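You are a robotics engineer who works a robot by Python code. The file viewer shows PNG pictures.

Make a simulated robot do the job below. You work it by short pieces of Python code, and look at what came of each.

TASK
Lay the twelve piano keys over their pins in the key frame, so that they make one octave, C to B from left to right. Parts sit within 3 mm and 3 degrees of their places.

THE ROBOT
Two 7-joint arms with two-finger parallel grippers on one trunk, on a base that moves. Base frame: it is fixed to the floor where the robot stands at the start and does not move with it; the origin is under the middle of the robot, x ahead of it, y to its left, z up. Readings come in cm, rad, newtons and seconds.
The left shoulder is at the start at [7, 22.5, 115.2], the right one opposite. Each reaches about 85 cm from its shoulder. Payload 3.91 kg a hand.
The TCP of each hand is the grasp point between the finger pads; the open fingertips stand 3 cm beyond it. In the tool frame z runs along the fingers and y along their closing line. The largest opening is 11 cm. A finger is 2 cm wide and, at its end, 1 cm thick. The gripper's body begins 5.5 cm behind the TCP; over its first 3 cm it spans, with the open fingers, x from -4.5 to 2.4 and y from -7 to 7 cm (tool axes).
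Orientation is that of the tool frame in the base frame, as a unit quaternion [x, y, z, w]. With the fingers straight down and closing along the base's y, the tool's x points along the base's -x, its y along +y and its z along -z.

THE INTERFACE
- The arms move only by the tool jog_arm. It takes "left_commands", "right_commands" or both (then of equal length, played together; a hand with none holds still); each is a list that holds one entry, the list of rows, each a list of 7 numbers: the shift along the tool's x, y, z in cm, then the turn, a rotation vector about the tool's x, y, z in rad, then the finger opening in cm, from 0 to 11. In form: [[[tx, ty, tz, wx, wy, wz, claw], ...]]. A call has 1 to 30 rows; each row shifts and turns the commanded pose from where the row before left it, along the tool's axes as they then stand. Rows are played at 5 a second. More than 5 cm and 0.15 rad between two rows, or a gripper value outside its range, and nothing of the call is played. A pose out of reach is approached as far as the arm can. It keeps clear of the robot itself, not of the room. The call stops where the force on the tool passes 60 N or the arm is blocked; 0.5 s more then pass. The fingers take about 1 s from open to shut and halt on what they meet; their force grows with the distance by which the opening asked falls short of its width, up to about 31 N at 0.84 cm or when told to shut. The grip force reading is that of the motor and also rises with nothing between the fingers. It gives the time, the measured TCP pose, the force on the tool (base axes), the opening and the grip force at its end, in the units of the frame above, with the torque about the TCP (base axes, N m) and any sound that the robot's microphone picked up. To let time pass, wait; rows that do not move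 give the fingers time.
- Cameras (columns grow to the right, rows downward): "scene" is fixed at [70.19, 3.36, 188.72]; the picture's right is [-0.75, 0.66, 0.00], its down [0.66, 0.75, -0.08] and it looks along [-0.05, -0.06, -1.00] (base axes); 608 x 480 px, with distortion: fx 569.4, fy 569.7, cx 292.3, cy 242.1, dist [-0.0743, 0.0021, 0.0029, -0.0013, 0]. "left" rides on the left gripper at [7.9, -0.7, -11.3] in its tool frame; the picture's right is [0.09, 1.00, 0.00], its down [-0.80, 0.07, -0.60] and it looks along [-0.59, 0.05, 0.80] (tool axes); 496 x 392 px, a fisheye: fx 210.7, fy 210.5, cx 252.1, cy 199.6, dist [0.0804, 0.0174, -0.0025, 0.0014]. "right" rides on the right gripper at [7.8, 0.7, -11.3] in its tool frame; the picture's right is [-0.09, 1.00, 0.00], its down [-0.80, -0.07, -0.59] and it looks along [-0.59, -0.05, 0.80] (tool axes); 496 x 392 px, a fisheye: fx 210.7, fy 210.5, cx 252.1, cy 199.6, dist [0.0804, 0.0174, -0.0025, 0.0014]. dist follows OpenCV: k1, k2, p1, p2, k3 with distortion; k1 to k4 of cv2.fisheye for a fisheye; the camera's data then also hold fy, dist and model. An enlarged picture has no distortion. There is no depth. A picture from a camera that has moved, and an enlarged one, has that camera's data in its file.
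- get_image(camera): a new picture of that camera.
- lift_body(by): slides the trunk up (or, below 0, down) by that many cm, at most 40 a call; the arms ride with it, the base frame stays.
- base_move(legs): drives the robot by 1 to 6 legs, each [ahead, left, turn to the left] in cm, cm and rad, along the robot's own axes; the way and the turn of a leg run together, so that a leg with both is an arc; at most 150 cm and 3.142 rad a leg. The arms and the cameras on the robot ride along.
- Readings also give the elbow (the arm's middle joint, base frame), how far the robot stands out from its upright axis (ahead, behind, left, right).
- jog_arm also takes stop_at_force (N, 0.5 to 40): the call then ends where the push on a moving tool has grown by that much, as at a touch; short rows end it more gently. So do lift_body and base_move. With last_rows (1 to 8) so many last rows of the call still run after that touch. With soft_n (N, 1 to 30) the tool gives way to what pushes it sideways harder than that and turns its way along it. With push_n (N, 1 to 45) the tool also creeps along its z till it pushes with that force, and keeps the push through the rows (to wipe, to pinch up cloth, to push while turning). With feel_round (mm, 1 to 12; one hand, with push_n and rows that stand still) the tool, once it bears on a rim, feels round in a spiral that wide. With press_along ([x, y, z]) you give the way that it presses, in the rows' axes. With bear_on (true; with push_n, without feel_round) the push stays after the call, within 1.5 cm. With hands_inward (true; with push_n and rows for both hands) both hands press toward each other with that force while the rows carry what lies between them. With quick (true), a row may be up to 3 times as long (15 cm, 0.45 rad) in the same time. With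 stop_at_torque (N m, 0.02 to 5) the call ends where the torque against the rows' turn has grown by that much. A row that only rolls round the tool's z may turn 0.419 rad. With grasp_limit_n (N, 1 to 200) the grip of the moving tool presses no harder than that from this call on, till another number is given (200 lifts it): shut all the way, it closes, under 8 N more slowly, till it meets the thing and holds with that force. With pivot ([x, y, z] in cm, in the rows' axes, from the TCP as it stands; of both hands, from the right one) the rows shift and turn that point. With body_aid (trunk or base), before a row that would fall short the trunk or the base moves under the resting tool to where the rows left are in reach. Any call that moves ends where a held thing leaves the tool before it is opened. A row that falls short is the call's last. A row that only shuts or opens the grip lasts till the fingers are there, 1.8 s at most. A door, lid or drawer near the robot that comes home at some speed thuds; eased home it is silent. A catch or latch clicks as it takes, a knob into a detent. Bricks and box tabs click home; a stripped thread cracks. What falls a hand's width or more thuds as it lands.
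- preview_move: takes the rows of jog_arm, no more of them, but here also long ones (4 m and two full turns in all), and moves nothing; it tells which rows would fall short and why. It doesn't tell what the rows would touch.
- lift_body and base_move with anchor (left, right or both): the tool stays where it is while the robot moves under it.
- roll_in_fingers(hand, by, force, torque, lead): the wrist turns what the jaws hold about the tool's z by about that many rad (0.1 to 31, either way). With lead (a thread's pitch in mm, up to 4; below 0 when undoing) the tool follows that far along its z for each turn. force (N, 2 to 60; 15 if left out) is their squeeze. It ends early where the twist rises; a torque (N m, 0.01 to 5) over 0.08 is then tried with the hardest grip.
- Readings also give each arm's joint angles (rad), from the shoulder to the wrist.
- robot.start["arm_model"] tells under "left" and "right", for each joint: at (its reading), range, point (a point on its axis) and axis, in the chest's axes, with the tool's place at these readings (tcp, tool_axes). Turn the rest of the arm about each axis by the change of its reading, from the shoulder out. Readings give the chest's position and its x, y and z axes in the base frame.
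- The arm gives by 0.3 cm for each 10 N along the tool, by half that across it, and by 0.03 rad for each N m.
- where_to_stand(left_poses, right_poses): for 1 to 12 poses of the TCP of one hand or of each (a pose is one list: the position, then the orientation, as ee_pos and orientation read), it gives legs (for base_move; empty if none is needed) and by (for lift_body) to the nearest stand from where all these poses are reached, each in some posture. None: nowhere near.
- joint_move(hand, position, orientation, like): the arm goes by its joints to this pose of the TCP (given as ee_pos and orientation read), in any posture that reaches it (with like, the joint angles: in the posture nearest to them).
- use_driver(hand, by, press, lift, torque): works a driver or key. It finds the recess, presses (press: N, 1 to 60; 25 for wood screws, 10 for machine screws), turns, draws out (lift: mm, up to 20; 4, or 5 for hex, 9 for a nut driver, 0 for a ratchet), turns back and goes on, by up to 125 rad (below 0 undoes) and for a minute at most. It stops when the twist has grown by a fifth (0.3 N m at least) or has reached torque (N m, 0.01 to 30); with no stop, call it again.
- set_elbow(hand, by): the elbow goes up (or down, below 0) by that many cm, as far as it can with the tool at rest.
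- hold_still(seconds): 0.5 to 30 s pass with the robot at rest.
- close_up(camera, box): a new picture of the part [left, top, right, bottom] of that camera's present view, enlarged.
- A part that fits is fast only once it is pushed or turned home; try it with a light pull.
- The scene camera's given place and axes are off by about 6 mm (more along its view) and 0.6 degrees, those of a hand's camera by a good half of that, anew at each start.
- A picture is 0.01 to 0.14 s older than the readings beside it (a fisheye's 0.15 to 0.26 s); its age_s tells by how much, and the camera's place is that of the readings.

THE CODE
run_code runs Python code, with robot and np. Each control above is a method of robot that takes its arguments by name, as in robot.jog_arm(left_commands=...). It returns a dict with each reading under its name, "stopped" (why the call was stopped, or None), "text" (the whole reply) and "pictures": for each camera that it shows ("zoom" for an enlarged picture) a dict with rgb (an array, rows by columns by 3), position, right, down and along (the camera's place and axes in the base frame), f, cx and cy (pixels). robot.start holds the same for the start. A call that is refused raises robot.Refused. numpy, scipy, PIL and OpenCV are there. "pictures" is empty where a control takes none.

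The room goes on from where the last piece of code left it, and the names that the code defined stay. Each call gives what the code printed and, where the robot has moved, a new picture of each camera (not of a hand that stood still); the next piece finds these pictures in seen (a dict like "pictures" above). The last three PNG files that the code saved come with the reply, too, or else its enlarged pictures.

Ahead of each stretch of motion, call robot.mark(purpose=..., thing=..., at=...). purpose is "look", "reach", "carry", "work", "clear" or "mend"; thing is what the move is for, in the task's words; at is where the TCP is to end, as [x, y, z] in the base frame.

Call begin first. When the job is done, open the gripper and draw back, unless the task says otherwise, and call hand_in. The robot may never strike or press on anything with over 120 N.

Request:
begin()

```text
The code runs in /workdir/runs/start0.
t: 0.0
left_ee_pos: [48.7, 15.64, 109.4]
left_orientation: [0.0, 1.0, -0.001, -0.001]
left_wrist_force: [0.4, -0.7, -0.7]
left_torque: [-0.02, 0.0, 0.03]
left_finger_gap: 11.0
left_finger_force: 0.1
left_joint angles: [2.424, 0.487, -2.101, 1.649, -1.461, 0.721, 2.569]
left_elbow: [25.85, 35.08, 135.17]
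right_ee_pos: [39.26, -20.66, 107.03]
right_orientation: [0.0, 1.0, 0.0, -0.001]
right_wrist_force: [0.5, -0.4, -0.7]
right_torque: [0.03, 0.03, 0.0]
right_finger_gap: 11.0
right_finger_force: 0.1
right_joint angles: [2.574, 0.812, -2.112, 2.107, -1.463, 0.674, 2.716]
right_elbow: [19.53, -43.44, 133.03]
trunk travel left (down, up): [-64.7, 29.3]
robot x, y, heading: [-0.0, 0.01, -0.003]
stands out: [53.9, 26.5, 42.7, 50.7]
chest position: [0.43, -0.05, 115.19]
chest axes: [[1.0, 0.0, -0.0037], [0.0, 1.0, 0.0004], [0.0037, -0.0004, 1.0]]
at 0 s; pictures: scene, right, left
```

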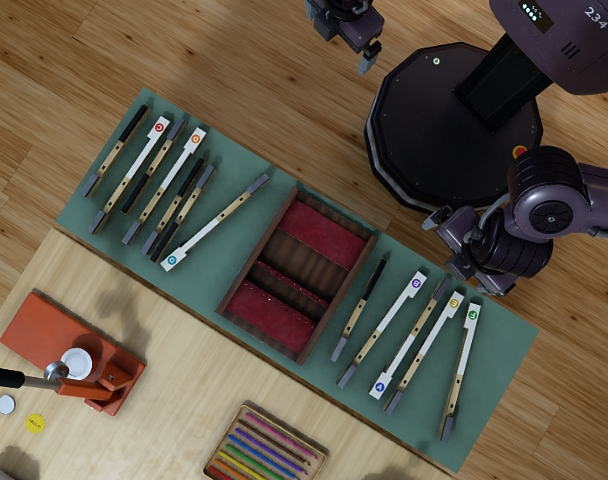

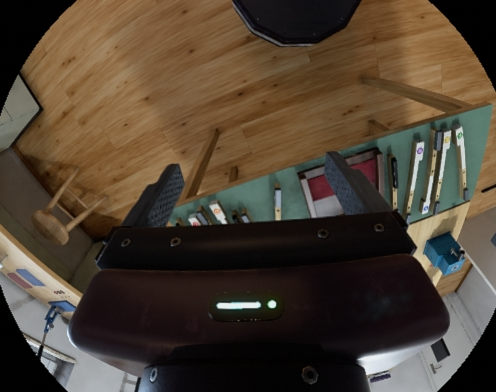

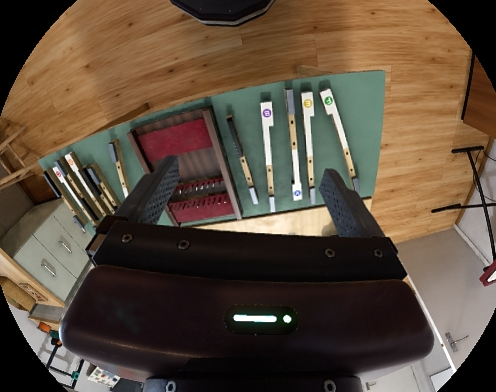

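```python
import os, json
from PIL import Image
print(os.getcwd(), os.listdir('.'))
s=robot.start
print(s.keys())
print(s['text'])
for k,v in s['pictures'].items():
    print(k,{a:(b if a!='rgb' else b.shape) for a,b in v.items()})
print(s['arm_model'])
r=robot.close_up(camera='scene',box=[205,175,395,375])
print(r['text'])
z=r['pictures']['zoom']; print({a:(b if a!='rgb' else b.shape) for a,b in z.items()})
r2=robot.close_up(camera='scene',box=[70,90,280,290])
r3=robot.close_up(camera='scene',box=[315,245,515,445])
```

```text
/workdir/runs/start0 ['now.json', '.link', '.new', '.mark', '.shown', 'printed.txt', 'pics']
dict_keys(['stopped', 'text', 't', 'left_ee_pos', 'left_orientation', 'left_wrist_force', 'left_torque', 'left_finger_gap', 'left_finger_force', 'left_joint angles', 'left_elbow', 'right_ee_pos', 'right_orientation', 'right_wrist_force', 'right_torque', 'right_finger_gap', 'right_finger_force', 'right_joint angles', 'right_elbow', 'trunk travel left (down, up)', 'robot x, y, heading', 'stands out', 'chest position', 'chest axes', 'pictures', 'arm_model'])
t: 0.0
left_ee_pos: [48.7, 15.64, 109.4]
left_orientation: [0.0, 1.0, -0.001, -0.001]
left_wrist_force: [0.4, -0.7, -0.7]
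left_torque: [-0.02, 0.0, 0.03]
left_finger_gap: 11.0
left_finger_force: 0.1
left_joint angles: [2.424, 0.487, -2.101, 1.649, -1.461, 0.721, 2.569]
left_elbow: [25.85, 35.08, 135.17]
right_ee_pos: [39.26, -20.66, 107.03]
right_orientation: [0.0, 1.0, 0.0, -0.001]
right_wrist_force: [0.5, -0.4, -0.7]
right_torque: [0.03, 0.03, 0.0]
right_finger_gap: 11.0
right_finger_force: 0.1
right_joint angles: [2.574, 0.812, -2.112, 2.107, -1.463, 0.674, 2.716]
right_elbow: [19.53, -43.44, 133.03]
trunk travel left (down, up): [-64.7, 29.3]
robot x, y, heading: [-0.0, 0.01, -0.003]
stands out: [53.9, 26.5, 42.7, 50.7]
chest position: [0.43, -0.05, 115.19]
chest axes: [[1.0, 0.0, -0.0037], [0.0, 1.0, 0.0004], [0.0037, -0.0004, 1.0]]
scene {'position': array([ 70.19,   3.36, 188.72]), 'right': array([-0.7488,  0.6627,  0.    ]), 'down': array([ 0.6608,  0.7467, -0.0757]), 'along': array([-0.0502, -0.0567, -0.9971]), 'f': 569.4, 'cx': 292.3, 'cy': 242.1, 'fy': 569.7, 'dist': array([-0.0743,  0.0021,  0.0029, -0.0013,  0.    ]), 'model': 'radial', 'age_s': 0.097, 'rgb': (480, 608, 3)}
right {'position': array([ 31.46, -20.07, 118.35]), 'right': array([8.730e-02, 9.962e-01, 8.000e-04]), 'down': array([ 0.8019, -0.0708,  0.5933]), 'along': array([ 0.5911, -0.0511, -0.805 ]), 'f': 210.7, 'cx': 252.1, 'cy': 199.6, 'fy': 210.5, 'dist': array([ 0.0804,  0.0174, -0.0025,  0.0014]), 'model': 'fisheye', 'age_s': 0.17, 'rgb': (392, 496, 3)}
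left {'position': array([ 40.8 ,  15.  , 120.75]), 'right': array([-8.780e-02,  9.961e-01,  7.000e-04]), 'down': array([0.8033, 0.0704, 0.5915]), 'along': array([ 0.5891,  0.0525, -0.8063]), 'f': 210.7, 'cx': 252.1, 'cy': 199.6, 'fy': 210.5, 'dist': array([ 0.0804,  0.0174, -0.0025,  0.0014]), 'model': 'fisheye', 'age_s': 0.166, 'rgb': (392, 496, 3)}
{'left': {'at': [2.42409, 0.48642, -2.1012, 1.64864, -1.46154, 0.72082, 2.56947], 'range': [[-1.15192, 2.96706], [-0.40143, 2.56563], [-2.56563, 2.56563], [0.03491, 2.51327], [-1.46608, 1.46608], [-2.00713, 2.00713], [-3.00197, 3.00197]], 'point': [[6.57, 15.54, 0.04], [6.57, 22.54, 0.04], [11.78, 26.75, 6.05], [25.22, 35.05, 20.03], [43.56, 13.16, 19.13], [47.76, 15.84, 13.53], [47.79, 15.84, 8.03]], 'axis': [[0.0, -1.0, 0.0004], [-0.7559, 0.0002, 0.6546], [-0.5787, -0.4677, -0.6681], [0.4973, 0.4469, -0.7436], [-0.6272, -0.407, -0.664], [-0.5416, 0.8406, -0.0036], [-0.0064, 0.0001, 1.0]], 'slides': [False, False, False, False, False, False, False], 'tcp': [47.88, 15.84, -5.47], 'tool_axes': [[-1.0, -0.0002, -0.0064], [-0.0002, 1.0, -0.0001], [0.0064, -0.0001, -1.0]]}, 'right': {'at': [2.57454, 0.8121, -2.11255, 2.10644, -1.46259, 0.6737, 2.71608], 'range': [[-1.15192, 2.96706], [-0.40143, 2.56563], [-2.56563, 2.56563], [0.03491, 2.51327], [-1.46608, 1.46608], [-2.00713, 2.00713], [-3.00197, 3.00197]], 'point': [[6.57, -15.46, 0.05], [6.57, -22.46, 0.05], [9.88, -28.99, 5.29], [19.13, -43.04, 18.01], [34.02, -18.68, 16.94], [38.32, -20.62, 11.1], [38.35, -20.62, 5.6]], 'axis': [[0.0, -1.0, 0.0004], [0.8455, -0.0002, -0.534], [0.3674, -0.7255, 0.582], [-0.5247, 0.355, 0.7737], [0.7079, -0.323, 0.6282], [0.4135, 0.9105, 0.0022], [0.0059, -0.0003, -1.0]], 'slides': [False, False, False, False, False, False, False], 'tcp': [38.43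, -20.63, -7.9], 'tool_axes': [[-1.0, 0.0008, -0.0059], [0.0008, 1.0, -0.0003], [0.0059, -0.0003, -1.0]]}}
2.39 times; it has an f, cx and cy of its own
{'position': array([ 70.19,   3.36, 188.72]), 'right': array([-0.7488,  0.6627,  0.    ]), 'down': array([ 0.6608,  0.7467, -0.0757]), 'along': array([-0.0502, -0.0567, -0.9971]), 'f': 1360.2, 'cx': 285.2, 'cy': 161.1, 'age_s': 0.097, 'rgb': (480, 608, 3)}
at 0 s; pictures: 002_zoom.png, 003_zoom.png, 004_zoom.png
```

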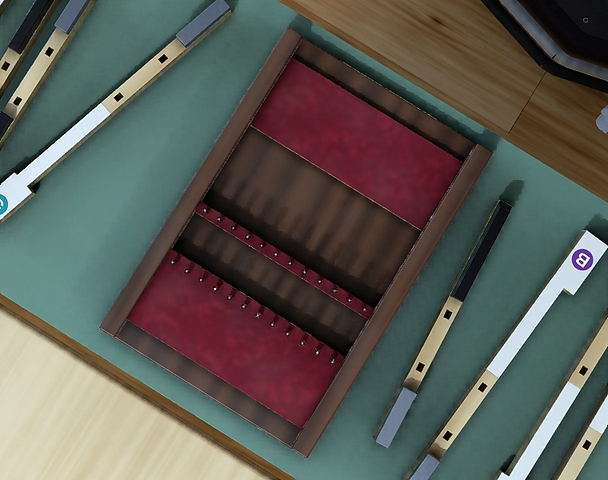

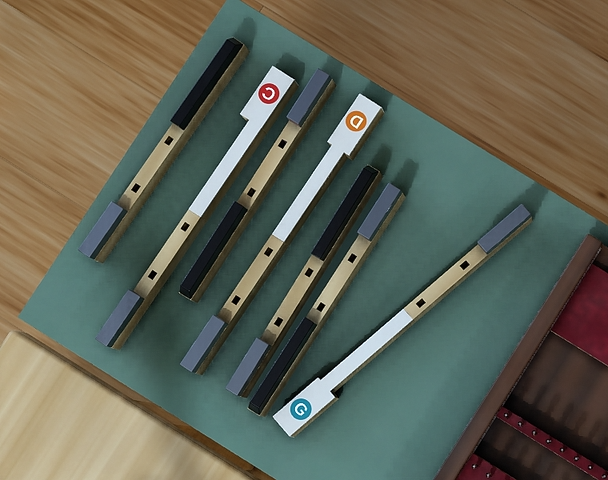

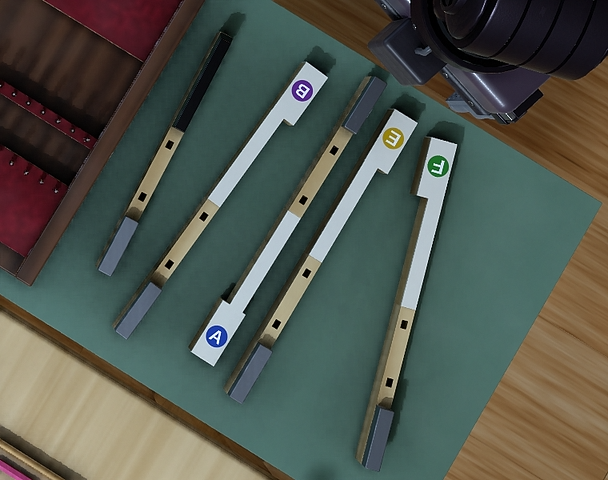

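```python
import cv2
def cu(cam,box):
    return robot.close_up(camera=cam,box=[int(b) for b in box])['pictures']['zoom']
def save(p,name,scale=1):
    im=Image.fromarray(np.asarray(p['rgb'] if isinstance(p,dict) else p).astype(np.uint8))
    if scale!=1: im=im.resize((int(im.width*scale),int(im.height*scale)),Image.BICUBIC)
    im.save(name)
Z={}
Z['pins']=cu('scene',[232,245,336,327]); save(Z['pins'],'a.png',2)
Z['Lf']=cu('left',[120,95,260,235]); save(Z['Lf'],'b.png',2)
Z['Lk']=cu('left',[220,80,370,220]); save(Z['Lk'],'c.png',2)
for k in Z: print(k,{a:(b if a!='rgb' else b.shape) for a,b in Z[k].items()})
```

```text
pins {'position': array([ 70.19,   3.36, 188.72]), 'right': array([-0.7488,  0.6627,  0.    ]), 'down': array([ 0.6608,  0.7467, -0.0757]), 'along': array([-0.0502, -0.0567, -0.9971]), 'f': 3322.6, 'cx': 352.2, 'cy': -16.3, 'age_s': 0.097, 'rgb': (480, 608, 3)}
Lf {'position': array([ 40.8 ,  15.  , 120.75]), 'right': array([-8.780e-02,  9.961e-01,  7.000e-04]), 'down': array([0.8033, 0.0704, 0.5915]), 'along': array([ 0.5891,  0.0525, -0.8063]), 'f': 631.5, 'cx': 470.7, 'cy': 375.1, 'age_s': 0.166, 'rgb': (496, 496, 3)}
Lk {'position': array([ 40.8 ,  15.  , 120.75]), 'right': array([-8.780e-02,  9.961e-01,  7.000e-04]), 'down': array([0.8033, 0.0704, 0.5915]), 'along': array([ 0.5891,  0.0525, -0.8063]), 'f': 596.7, 'cx': 99.4, 'cy': 417.6, 'age_s': 0.166, 'rgb': (496, 496, 3)}
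at 0 s; pictures: a.png, b.png, c.png
```

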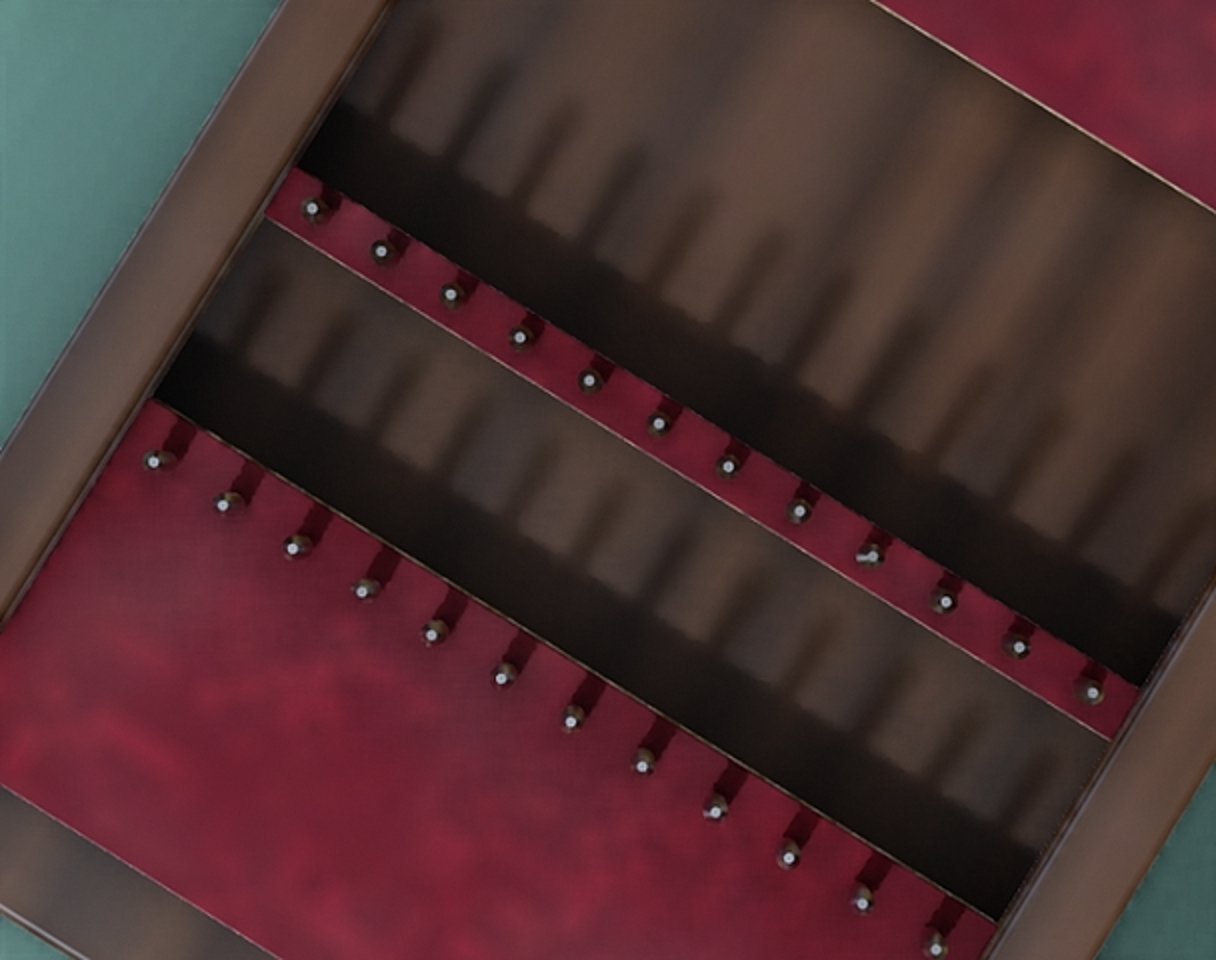

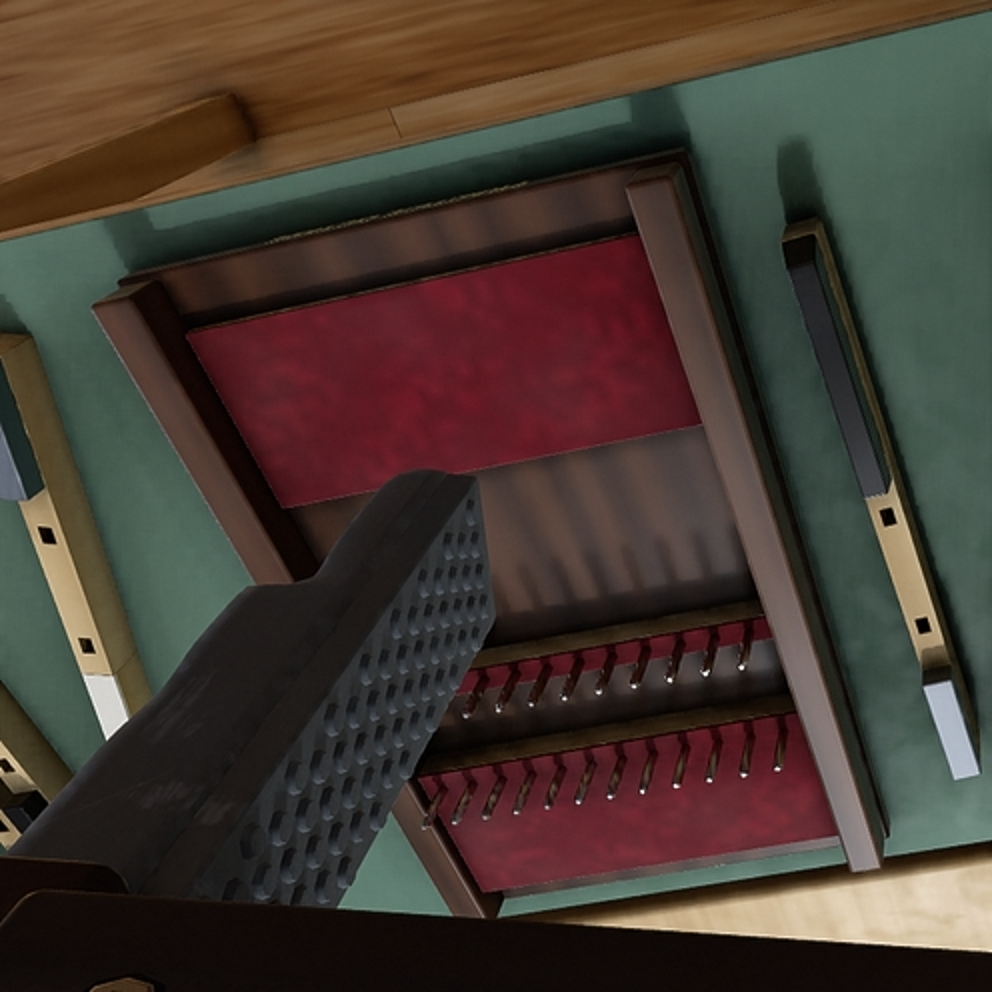

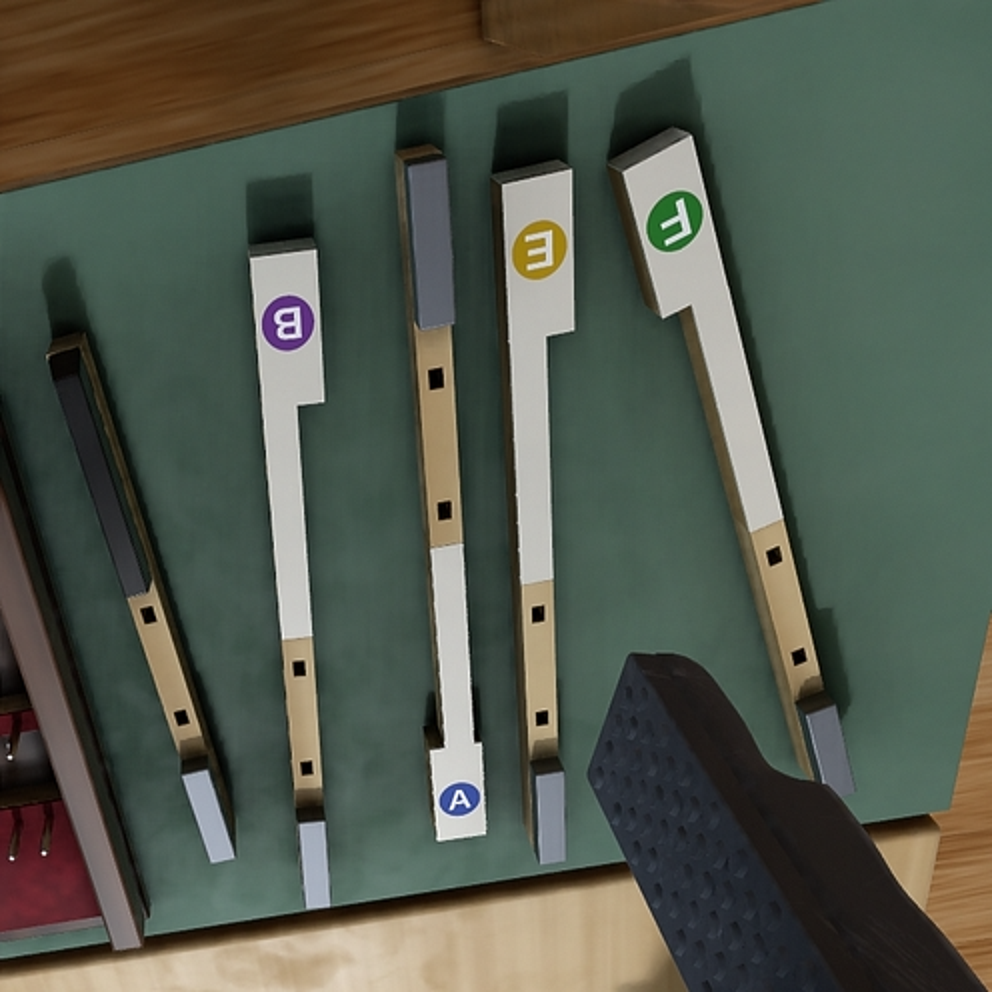

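```python
from scipy.spatial.transform import Rotation as Rot
from scipy import ndimage as ndi
np.set_printoptions(precision=3,suppress=True,linewidth=160)
def ray(p,u,v):
    d=p['along']+p['right']*(u-p['cx'])/p['f']+p['down']*(v-p['cy'])/p['f']
    return np.array(p['position'],float),d/np.linalg.norm(d)
def onz(p,u,v,z):
    o,d=ray(p,u,v); return o+d*(z-o[2])/d[2]
def proj(p,X):
    d=np.asarray(X,float)-p['position']
    w=d@p['along']
    return np.stack([p['cx']+p['f']*(d@p['right'])/w,p['cy']+p['f']*(d@p['down'])/w],-1)
def tri(obs):
    A=np.zeros((3,3));b=np.zeros(3);R=[]
    for p,u,v in obs:
        o,d=ray(p,u,v);M=np.eye(3)-np.outer(d,d);A+=M;b+=M@o;R.append((o,M))
    X=np.linalg.solve(A,b)
    return X,[round(float(np.linalg.norm(M@(X-o))),3) for o,M in R]
h=lambda u:(u+0.5)/2-0.5
S=Z['pins'];L=Z['Lf'];K=Z['Lk'];S3=r3['pictures']['zoom'];S2=r2['pictures']['zoom'];S1=z
print('pin front C',tri([(S,h(1093),h(692)),(L,h(743),h(666))]))
print('pin rear C',tri([(S,h(936),h(949)),(L,h(778),h(767))]))
print('pin rear B',tri([(S,h(153),h(461)),(L,h(426),h(824))]))
print('balance felt corner front',tri([(S,h(1141),h(686)),(L,h(766),h(617))]))
print('front felt corner',tri([(S1,294,58),(L,h(187),h(333))]))
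print('front felt corner2',tri([(S1,251,126),(L,h(284),h(508))]))
print('cheek L rear outer',tri([(S1,309,457),(L,h(882),h(868))]))
print('cheek L front inner',tri([(S1,478,144),(L,h(626),h(186))]))
print('cheek R front outer',tri([(S1,288,27),(L,h(93),h(307))]))
print('black h1',tri([(S3,172.5,145),(K,h(148),h(614))]))
print('black h2',tri([(S3,142.5,197),(K,h(181),h(717))]))
print('B h1',tri([(S3,203.5,216),(K,h(298),h(668))]))
print('B h2',tri([(S3,169,264),(K,h(306),h(768))]))
print('F h1',tri([(S3,404,324),(K,h(773),h(555))]))
print('F h2',tri([(S3,389,382),(K,h(798),h(656))]))
print('B label',tri([(S3,302,91),(K,h(288),h(322))]))
Z['k1']=cu('scene',[322,248,422,368]); save(Z['k1'],'a.png',2)
Z['L2']=cu('left',[222,110,282,210]); save(Z['L2'],'b.png',2)
Z['L3']=cu('left',[165,165,245,230]); save(Z['L3'],'c.png',2)
```

```text
pin front C (array([67.723,  9.958, 79.407]), [0.303, 0.303])
pin rear C (array([72.433, 11.368, 79.497]), [0.296, 0.296])
pin rear B (array([76.62 , -3.169, 79.781]), [0.456, 0.456])
balance felt corner front (array([66.996, 10.566, 76.82 ]), [0.316, 0.316])
front felt corner (array([57.822, -9.474, 76.471]), [0.668, 0.668])
front felt corner2 (array([64.336, -7.617, 76.334]), [0.64, 0.64])
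cheek L rear outer (array([78.952, 15.93 , 77.894]), [0.26, 0.26])
cheek L front inner (array([51.411,  6.059, 76.712]), [0.506, 0.506])
cheek R front outer (array([ 56.637, -11.522,  78.009]), [0.65, 0.65])
black h1 (array([62.632, 15.177, 75.838]), [0.352, 0.352])
black h2 (array([67.427, 16.828, 75.721]), [0.258, 0.258])
B h1 (array([64.684, 21.513, 75.488]), [0.151, 0.151])
B h2 (array([69.504, 22.509, 75.776]), [0.14, 0.14])
F h1 (array([58.068, 39.553, 75.303]), [0.196, 0.196])
F h2 (array([62.24 , 42.106, 75.613]), [0.2, 0.2])
B label (array([51.236, 19.425, 74.136]), [0.198, 0.198])
at 0 s; pictures: a.png, b.png, c.png
```

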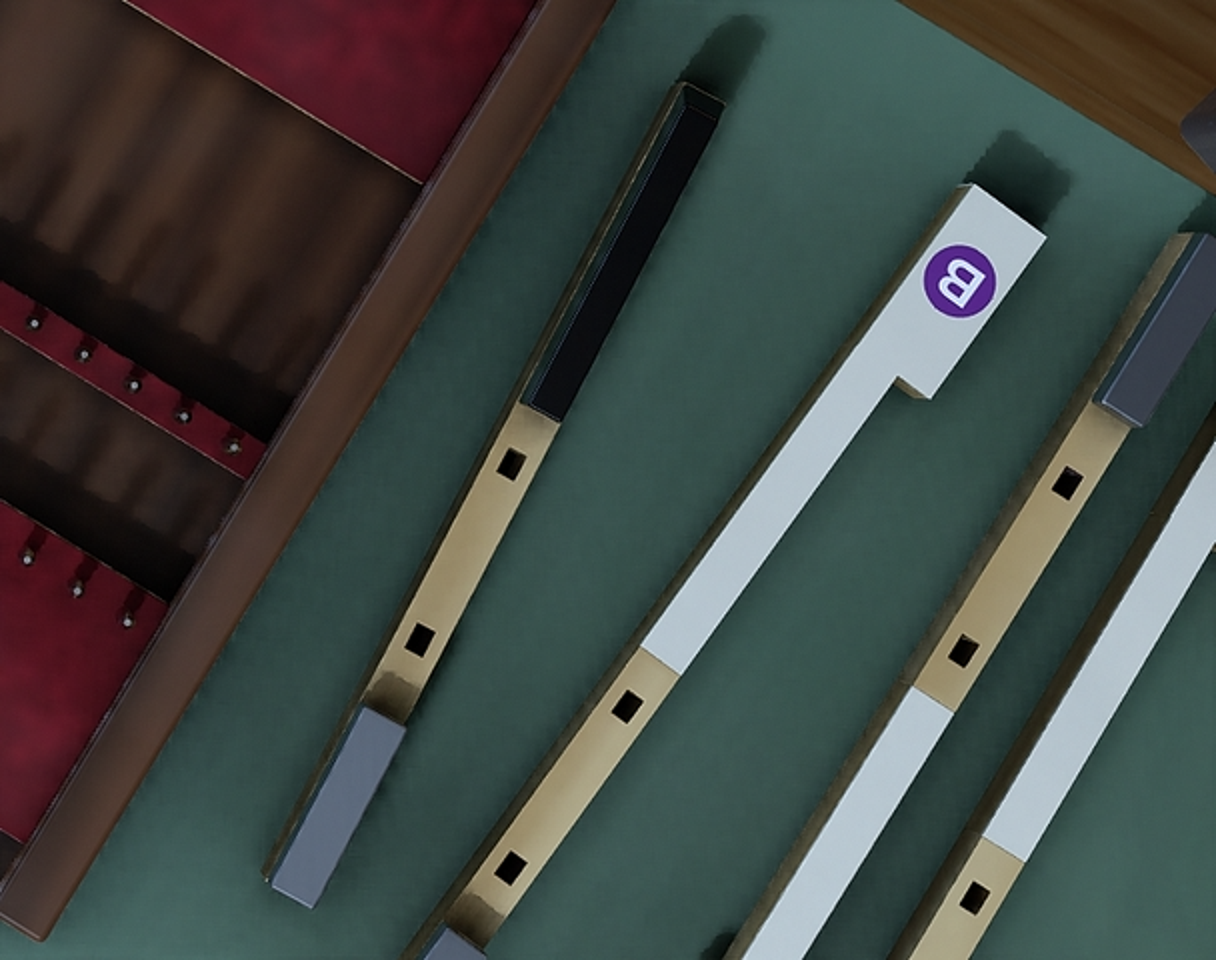

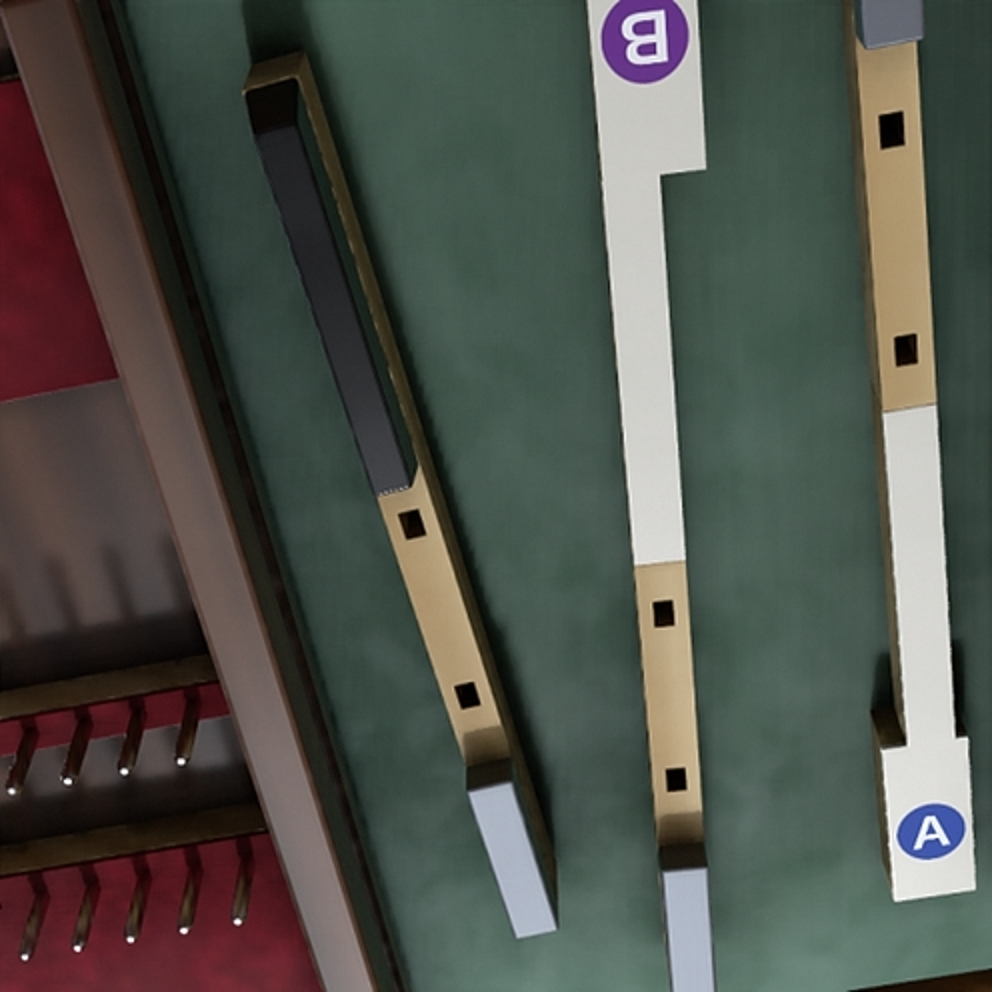

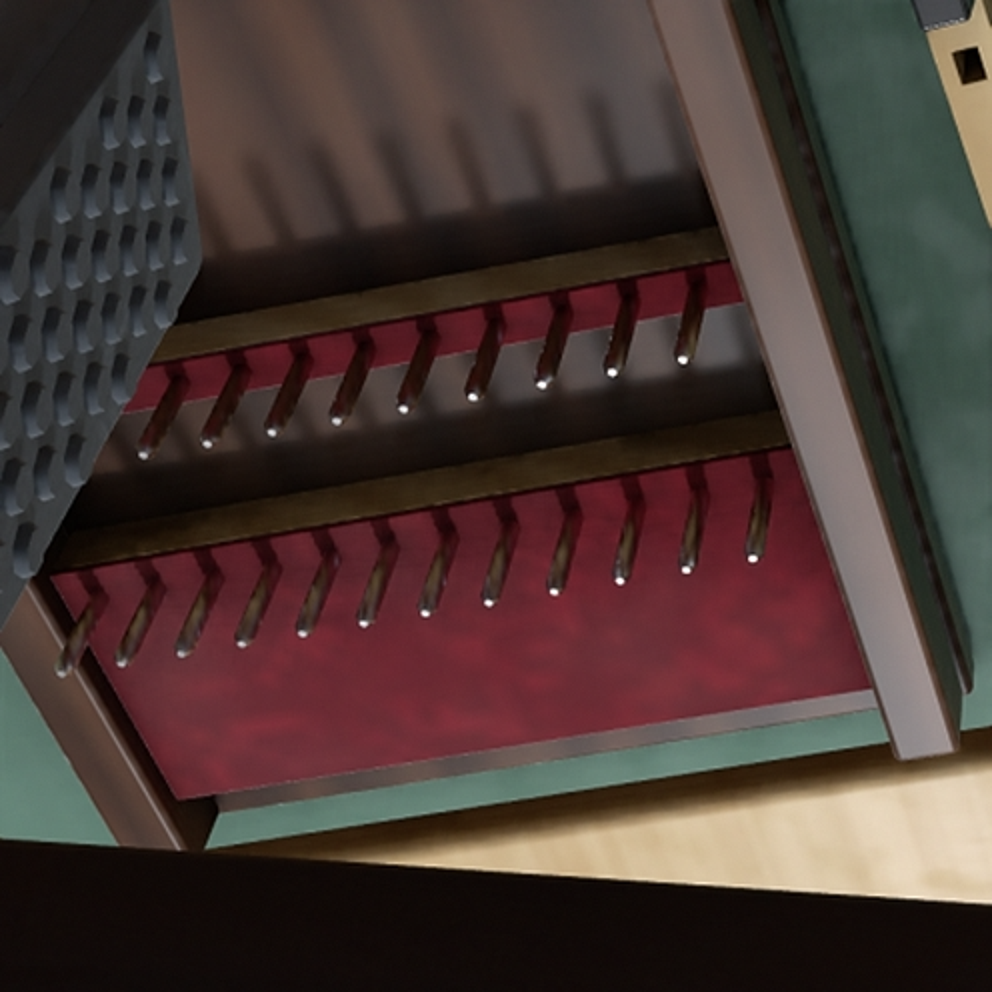

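```python
def rawproj(p,X):
    d=np.asarray(X,float)-p['position']
    x=(d@p['right']);y=(d@p['down']);w=d@p['along']
    if p.get('model')=='fisheye':
        r=np.hypot(x,y);th=np.arctan2(r,w);k=p['dist']
        td=th*(1+k[0]*th**2+k[1]*th**4+k[2]*th**6+k[3]*th**8)
        return np.stack([p['cx']+p['f']*td*x/r,p['cy']+p['fy']*td*y/r],-1)
    x=x/w;y=y/w;k1,k2,p1,p2,k3=p['dist'];r2=x*x+y*y;g=1+k1*r2+k2*r2*r2
    xd=x*g+2*p1*x*y+p2*(r2+2*x*x);yd=y*g+p1*(r2+2*y*y)+2*p2*x*y
    return np.stack([p['cx']+p['f']*xd,p['cy']+p['fy']*yd],-1)
SC=s['pictures']['scene']
rough={ # front hole, rear hole
'k1':(S3,(172.5,145),(142.5,197)),'B':(S3,(203.5,216),(169,264)),'A':(S3,(303,200),(334,150)),'E':(S3,(306,273),(276,324)),'F':(S3,(404,324),(389,382)),
'k5':(S2,(168,140),(136,188)),'C':(S2,(185,227),(153,275)),'k4':(S2,(251,192),(283,144)),'D':(S2,(268,252),(236,300)),'k3':(S2,(309,272),(278,322)),'k2':(S2,(321,307),(352,258)),'G':(S2,(421,303),(464,265))}
def blob_dark(p,uv,rad,frac=0.6):
    g=p['rgb'].astype(float)[...,:2].mean(-1)
    u,v=uv;u0=int(max(0,u-rad));v0=int(max(0,v-rad))
    sub=g[v0:int(v+rad+1),u0:int(u+rad+1)]
    top=np.percentile(sub,75)
    lab,n=ndi.label(sub<frac*top)
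    best=None
    for i in range(1,n+1):
        m=lab==i
        if m[0].any() or m[-1].any() or m[:,0].any() or m[:,-1].any() or m.sum()<12: continue
        if best is None or m.sum()>best.sum(): best=m
    if best is None: return None
    ring=ndi.binary_dilation(best,iterations=4)&~ndi.binary_dilation(best,iterations=2)
    top=np.median(sub[ring])
    m=ndi.binary_dilation(best,iterations=2)
    w=np.clip((0.85*top-sub)/(0.4*top),0,1)*m
    w[ndi.binary_erosion(ndi.binary_fill_holes(best))]=1
    cy,cx=ndi.center_of_mass(w)
    return np.array([cx+u0,cy+v0]),w.sum()
OBS=[] # (cam, picture-without-rgb, tcp pose or None, name, uv)
def meta(p): return {k:v for k,v in p.items() if k!='rgb'}
KZ={}
tiles=[]
for k,(p,a,b) in rough.items():
    A=onz(p,*a,75.6);B=onz(p,*b,75.6);c=rawproj(SC,(A+B)/2)
    zz=cu('scene',[c[0]-50,c[1]-40,c[0]+51,c[1]+40]);KZ[k]=zz
    im=zz['rgb'].copy();P=[]
    for nm,X in (('f',A),('r',B)):
        uv,ar=blob_dark(zz,proj(zz,X),20)
        OBS.append(('scene',meta(zz),None,k+nm,uv));P.append(onz(zz,*uv,75.6))
        cv2.drawMarker(im,tuple(np.round(uv).astype(int)),(255,0,0),cv2.MARKER_CROSS,6)
        print(k,nm,P[-1],round(ar*(113/zz['f'])**2,3),end=' | ')
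    d=P[1]-P[0];print(round(np.linalg.norm(d),3),round(np.degrees(np.arctan2(d[1],d[0])),2))
    tiles.append(im[120:360,184:424])
save(np.vstack([np.hstack(tiles[i*4:i*4+4]) for i in range(3)]),'a.png',1.3)
```

```text
k1 f [62.859 15.345 75.6  ] 0.363 | k1 r [67.458 17.056 75.6  ] 0.383 | 4.907 20.41
B f [64.701 21.678 75.6  ] 0.368 | B r [69.503 22.696 75.6  ] 0.386 | 4.908 11.97
A f [57.561 26.184 75.6  ] 0.367 | A r [52.839 24.848 75.6  ] 0.377 | 4.907 -164.21
E f [61.433 30.824 75.6  ] 0.367 | E r [66.131 32.245 75.6  ] 0.391 | 4.908 16.83
F f [58.22  39.282 75.6  ] 0.373 | F r [62.343 41.946 75.6  ] 0.396 | 4.909 32.87
k5 f [ 78.344 -41.174  75.6  ] 0.341 | k5 r [ 83.087 -39.909  75.6  ] 0.358 | 4.909 14.93
C f [ 82.098 -34.567  75.6  ] 0.348 | C r [ 86.837 -33.262  75.6  ] 0.365 | 4.915 15.4
k4 f [ 75.964 -33.101  75.6  ] 0.357 | k4 r [ 71.26  -34.537  75.6  ] 0.354 | 4.918 -163.03
D f [ 78.195 -28.23   75.6  ] 0.345 | D r [ 82.927 -26.915  75.6  ] 0.364 | 4.911 15.54
k3 f [ 76.754 -24.606  75.6  ] 0.347 | k3 r [ 81.43 -23.12  75.6 ] 0.369 | 4.907 17.63
k2 f [ 77.933 -21.701  75.6  ] 0.357 | k2 r [ 73.217 -23.101  75.6  ] 0.363 | 4.92 -163.47
G f [ 71.381 -16.354  75.6  ] 0.354 | G r [ 66.467 -16.331  75.6  ] 0.363 | 4.913 179.73
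at 0 s; pictures: a.png
```

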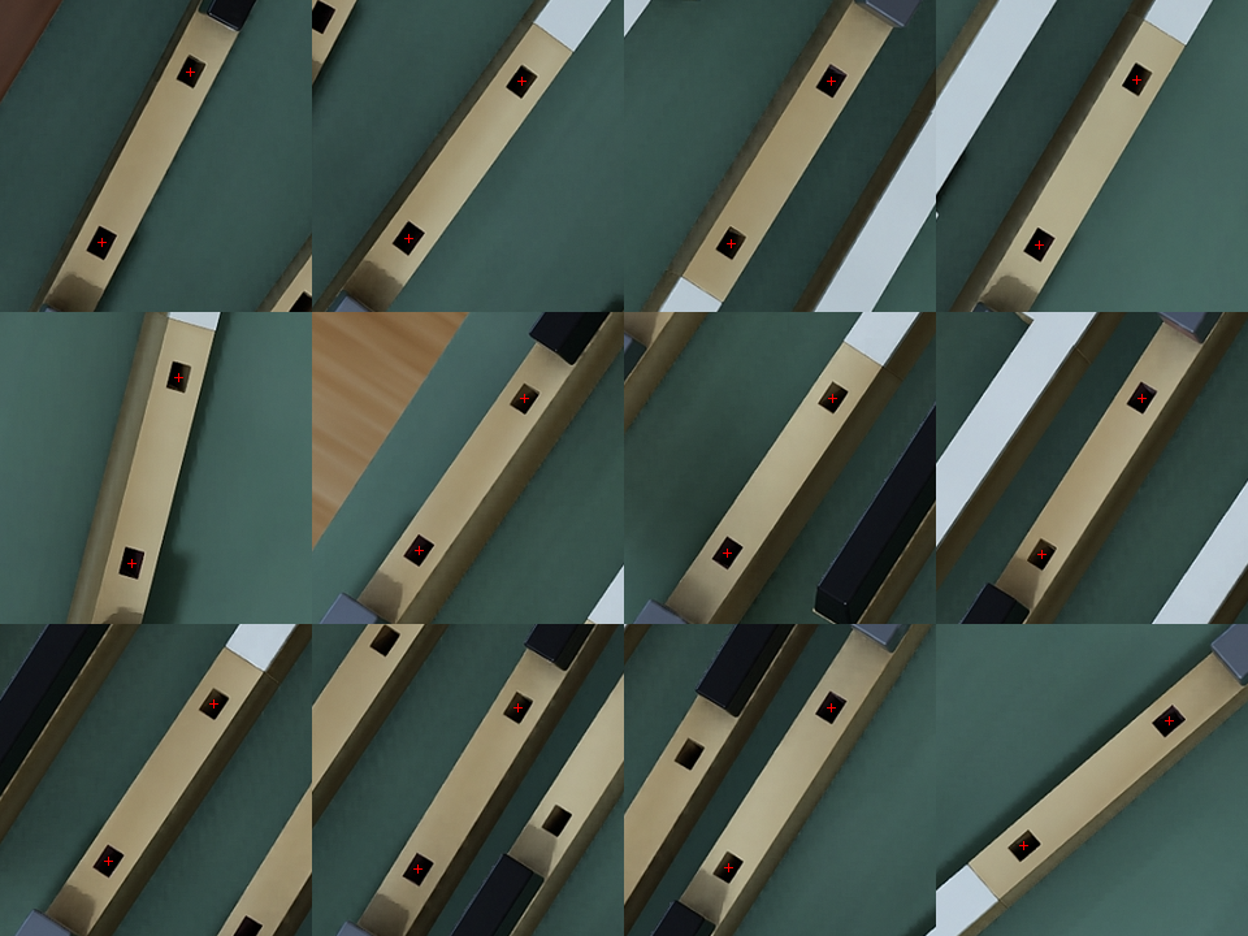

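```python
def blob_bright(p,uv,rad):
    g=p['rgb'].astype(float).min(-1)
    u,v=uv;u0=int(max(0,u-rad));v0=int(max(0,v-rad))
    sub=g[v0:int(v+rad+1),u0:int(u+rad+1)]
    sm=ndi.gaussian_filter(sub,1.0)
    j,i=np.unravel_index(sm.argmax(),sm.shape)
    lab,n=ndi.label(sm>0.6*sm.max());m=lab==lab[j,i]
    w=np.clip(sm-0.6*sm.max(),0,None)*m
    cy,cx=ndi.center_of_mass(w)
    return np.array([cx+u0,cy+v0]),sm.max()
fp=[(1093,692),(1019,647),(946,601),(872,555),(799,510),(728,466),(659,423),(589,380),(519,337),(450,294),(381,251),(312,208)]
rp=[(936,949),(862,903),(788,857),(715,811),(641,765),(571,721),(501,677),(431,634),(361,591),(291,548),(222,504),(153,461)]
PIN0={}
for nm,lst in (('pf',fp),('pr',rp)):
    for i,(u,v) in enumerate(lst):
        uv,mx=blob_bright(S,(h(u),h(v)),5)
        OBS.append(('scene',meta(S),None,f'{nm}{i}',uv));PIN0[f'{nm}{i}']=onz(S,*uv,79.5)
for nm in('pf','pr'):
    P=np.array([PIN0[f'{nm}{i}'] for i in range(12)]);print(np.linalg.norm(np.diff(P,axis=0),axis=1),np.linalg.norm(P[0]-P[-1]),np.degrees(np.arctan2(*(P[0]-P[-1])[[1,0]]))-90)
print([round(np.linalg.norm(PIN0[f'pf{i}']-PIN0[f'pr{i}']),3) for i in range(12)])
Z['R1']=cu('right',[160,170,300,235]); save(Z['R1'],'a.png',2)
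Z['R2']=cu('right',[375,110,480,225]); save(Z['R2'],'b.png',2)
Z['L4']=cu('left',[35,130,140,240]); save(Z['L4'],'c.png',2)
```

```text
[1.411 1.41  1.444 1.369 1.374 1.34  1.341 1.34  1.342 1.34  1.343] 15.055251571705169 16.72479101480296
[1.412 1.407 1.41  1.406 1.371 1.343 1.341 1.341 1.34  1.346 1.341] 15.057895465162218 16.736263517156388
[np.float64(4.887), np.float64(4.888), np.float64(4.894), np.float64(4.858), np.float64(4.887), np.float64(4.892), np.float64(4.885), np.float64(4.891), np.float64(4.885), np.float64(4.892), np.float64(4.891), np.float64(4.89)]
at 0 s; pictures: a.png, b.png, c.png
```

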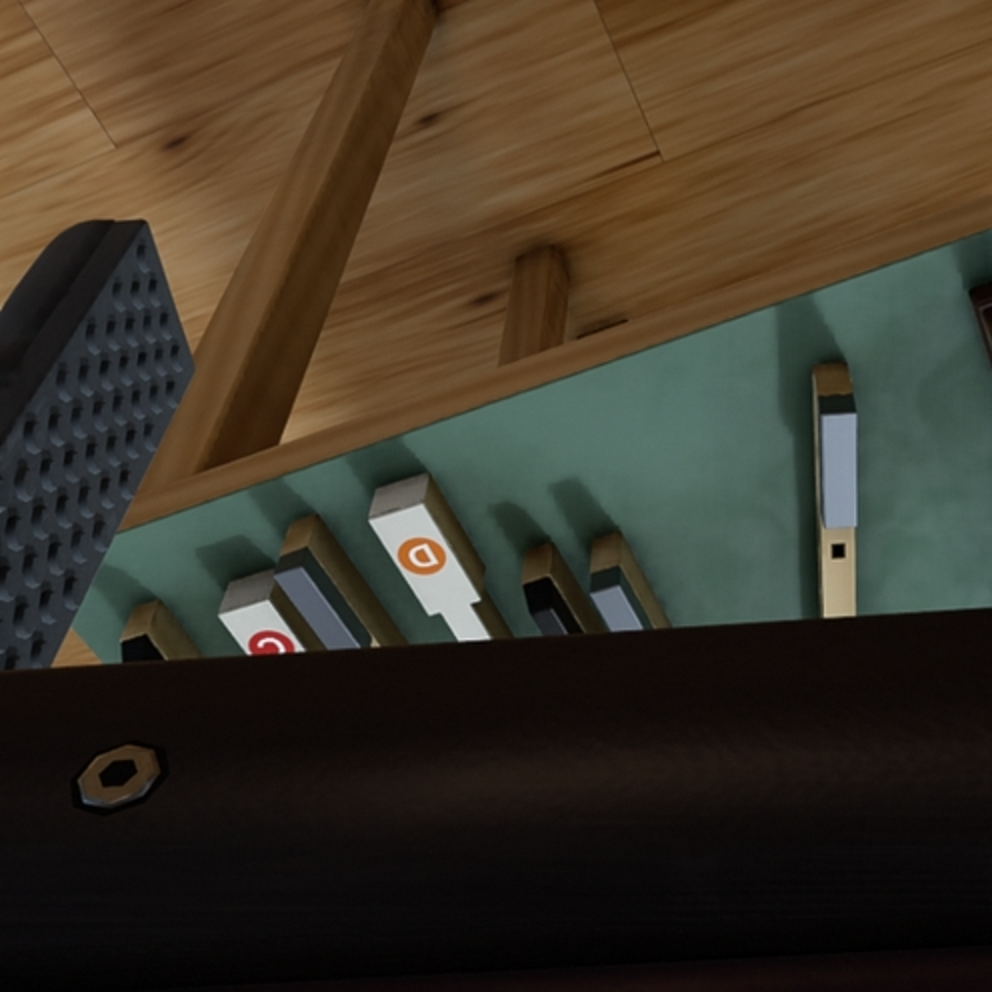

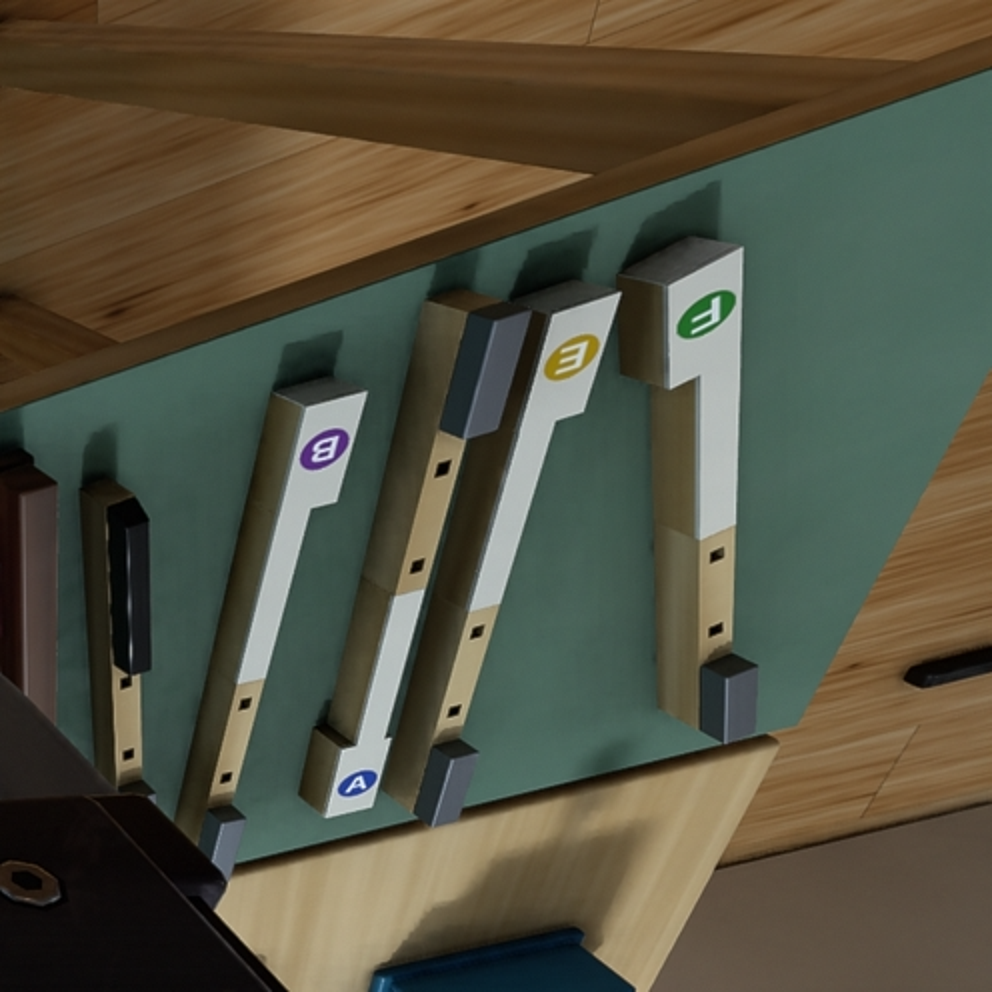

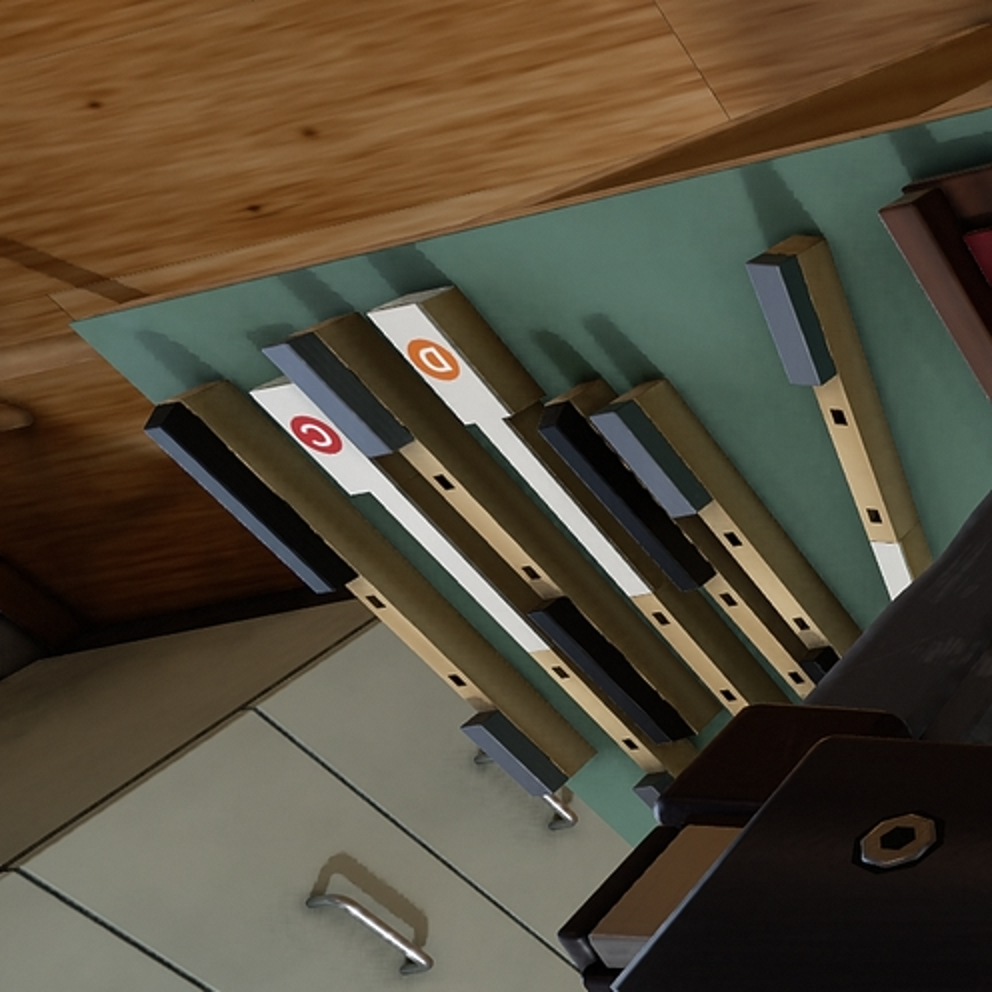

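```python
from scipy.optimize import least_squares
OBS=[o for o in OBS if o[0]=='scene' and o[3]!='pf3']
def addh(cam,p,pid,d,rad):
    for nm,(u,v) in d.items():
        uv0=np.array([h(u),h(v)]);r_=blob_dark(p,uv0,rad)
        if r_ is None or np.linalg.norm(r_[0]-uv0)>1.5: uv=uv0;print('manual',cam,nm)
        else: uv=r_[0]
        OBS.append((cam,meta(p),pid,nm,uv))
addh('left',K,'L0',{'k1f':(148,614),'k1r':(181,717),'Bf':(298,668),'Br':(306,768),'Ar':(435,378),'Af':(444,510),'Ef':(538,614),'Er':(541,718),'Ff':(773,555),'Fr':(798,656)},7)
addh('left',Z['L4'],'L0',{'Gr':(838,416),'Gf':(874,516),'k2r':(732,538),'k2f':(799,623),'k3f':(728,599),'k3r':(795,677),'Df':(660,618),'Dr':(728,695),'k4r':(444,482),'k4f':(530,572),'Cf':(560,671),'Cr':(629,744),'k5f':(375,601),'k5r':(457,680)},7)
addh('right',Z['R2'],'R0',{'k1f':(125,682),'k1r':(127,753),'Bf':(244,703),'Br':(225,777),'Ar':(443,468),'Af':(416,566),'Ef':(476,631),'Er':(454,710),'Ff':(716,554),'Fr':(715,629)},6)
addh('right',Z['R1'],'R0',{'Gr':(838,550)},6)
L3=Z['L3']
for nm,lst in (('pf',[(683,358),(612,371),(542,383),(472,396),(403,408),(337,420),(272,432),(207,443),(143,455)]),('pr',[(753,558),(686,569),(620,580),(554,591),(489,602),(426,612),(364,623),(303,633),(242,643),(181,654),(121,664)])):
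    for i,(u,v) in enumerate(lst):
        uv,mx=blob_bright(L3,(h(u),h(v)),3);OBS.append(('left',meta(L3),'L0',f'{nm}{i}',uv))
KEYS=list(rough)
voff=np.cumsum([0,1.41,1.41,1.41,1.41,(1.41+9.4/7)/2]+[9.4/7]*6); voff=voff[-1]/2-voff
CAMS=['scene','left','right']
def corr(p,d,e=None):
    R=np.stack([p['right'],p['down'],p['along']],1);U,_,Vt=np.linalg.svd(R);R=U@Vt
    pos=np.array(p['position'],float)+R@d[:3];R=R@Rot.from_rotvec(d[3:]).as_matrix()
    if e is not None:
        pos=pos+e[:3];R=Rot.from_rotvec(e[3:]).as_matrix()@R
    q=dict(p);q.update(position=pos,right=R[:,0],down=R[:,1],along=R[:,2]);return q
def unpack(x):
    M={'cam':{c:x[6*i:6*i+6] for i,c in enumerate(CAMS)}}
    M['zk'],M['zp'],M['hs'],M['sc']=x[18:22];M['fr']=x[22:25]
    M['key']={k:x[25+3*i:28+3*i] for i,k in enumerate(KEYS)}
    return M
def pt(M,nm):
    if nm[:2] in('pf','pr'):
        x,y,a=M['fr'];u=(-.5 if nm[1]=='f' else .5)*M['hs'];v=voff[int(nm[2:])]*M['sc'];z=M['zp']
    else:
        x,y,a=M['key'][nm[:-1]];u=(-.5 if nm[-1]=='f' else .5)*M['hs'];v=0;z=M['zk']
    return np.array([x+u*np.cos(a)-v*np.sin(a),y+u*np.sin(a)+v*np.cos(a),z])
x0=np.zeros(25+36);x0[18:25]=[75.6,79.5,4.9,1,72.2,3.4,np.radians(16.7)]
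for i,k in enumerate(KEYS):
    p,a,b=rough[k];A=onz(p,*a,75.6);B=onz(p,*b,75.6);x0[25+3*i:28+3*i]=[*((A+B)/2)[:2],np.arctan2(*(B-A)[[1,0]])]
def res0(x):
    M=unpack(x);r=[];cache={}
    for cam,p,pid,nm,uv in OBS:
        key=(cam,p['f'],p['cx'],p['cy'])
        if key not in cache: cache[key]=corr(p,M['cam'][cam])
        r+=list((proj(cache[key],pt(M,nm))-uv)/0.4)
    for c,(a,b) in zip(CAMS,[(0.45,0.007),(0.22,0.004),(0.22,0.004)]):
        r+=list(M['cam'][c][:3]/a/np.array([1,1,1.7]))+list(M['cam'][c][3:]/b)
    return np.array(r)
sol=least_squares(res0,x0,loss='soft_l1');M=unpack(sol.x);print(M);print(np.std(sol.fun[:-18])*.4,np.abs(sol.fun[:-18]).max()*.4)
print(np.sqrt(np.diag(np.linalg.inv(sol.jac.T@sol.jac)))[:28])
```

```text
manual right k1f
{'cam': {'scene': array([-0.171, -0.143, -0.981,  0.006,  0.006, -0.001]), 'left': array([-0.063, -0.127,  0.151, -0.005,  0.006, -0.001]), 'right': array([ 0.136,  0.061, -0.062,  0.001, -0.002,  0.003])}, 'zk': np.float64(77.38865164991356), 'zp': np.float64(80.78722185815967), 'hs': np.float64(4.875237014617982), 'sc': np.float64(0.9952586221392683), 'fr': array([71.443,  3.539,  0.293]), 'key': {'k1': array([64.267, 15.906,  0.356]), 'B': array([66.194, 21.851,  0.208]), 'A': array([54.353, 25.167, -2.866]), 'E': array([62.884, 31.139,  0.293]), 'F': array([59.395, 40.166,  0.572]), 'k5': array([ 79.765, -40.397,   0.265]), 'C': array([ 83.478, -33.806,   0.273]), 'k4': array([ 72.714, -33.75 ,  -2.841]), 'D': array([ 79.598, -27.529,   0.275]), 'k3': array([ 78.138, -23.851,   0.311]), 'k2': array([ 74.649, -22.409,  -2.85 ]), 'G': array([ 68.039, -16.411,  -3.145])}}
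0.12287559413858623 0.5622064295406517
[0.331 0.323 0.667 0.003 0.003 0.003 0.21  0.197 0.276 0.002 0.002 0.003 0.25  0.191 0.279 0.002 0.002 0.003 0.455 0.425 0.043 0.009 0.374 0.205 0.003 0.335
 0.241 0.005]
at 0 s; pictures: none, as the robot has not moved
```

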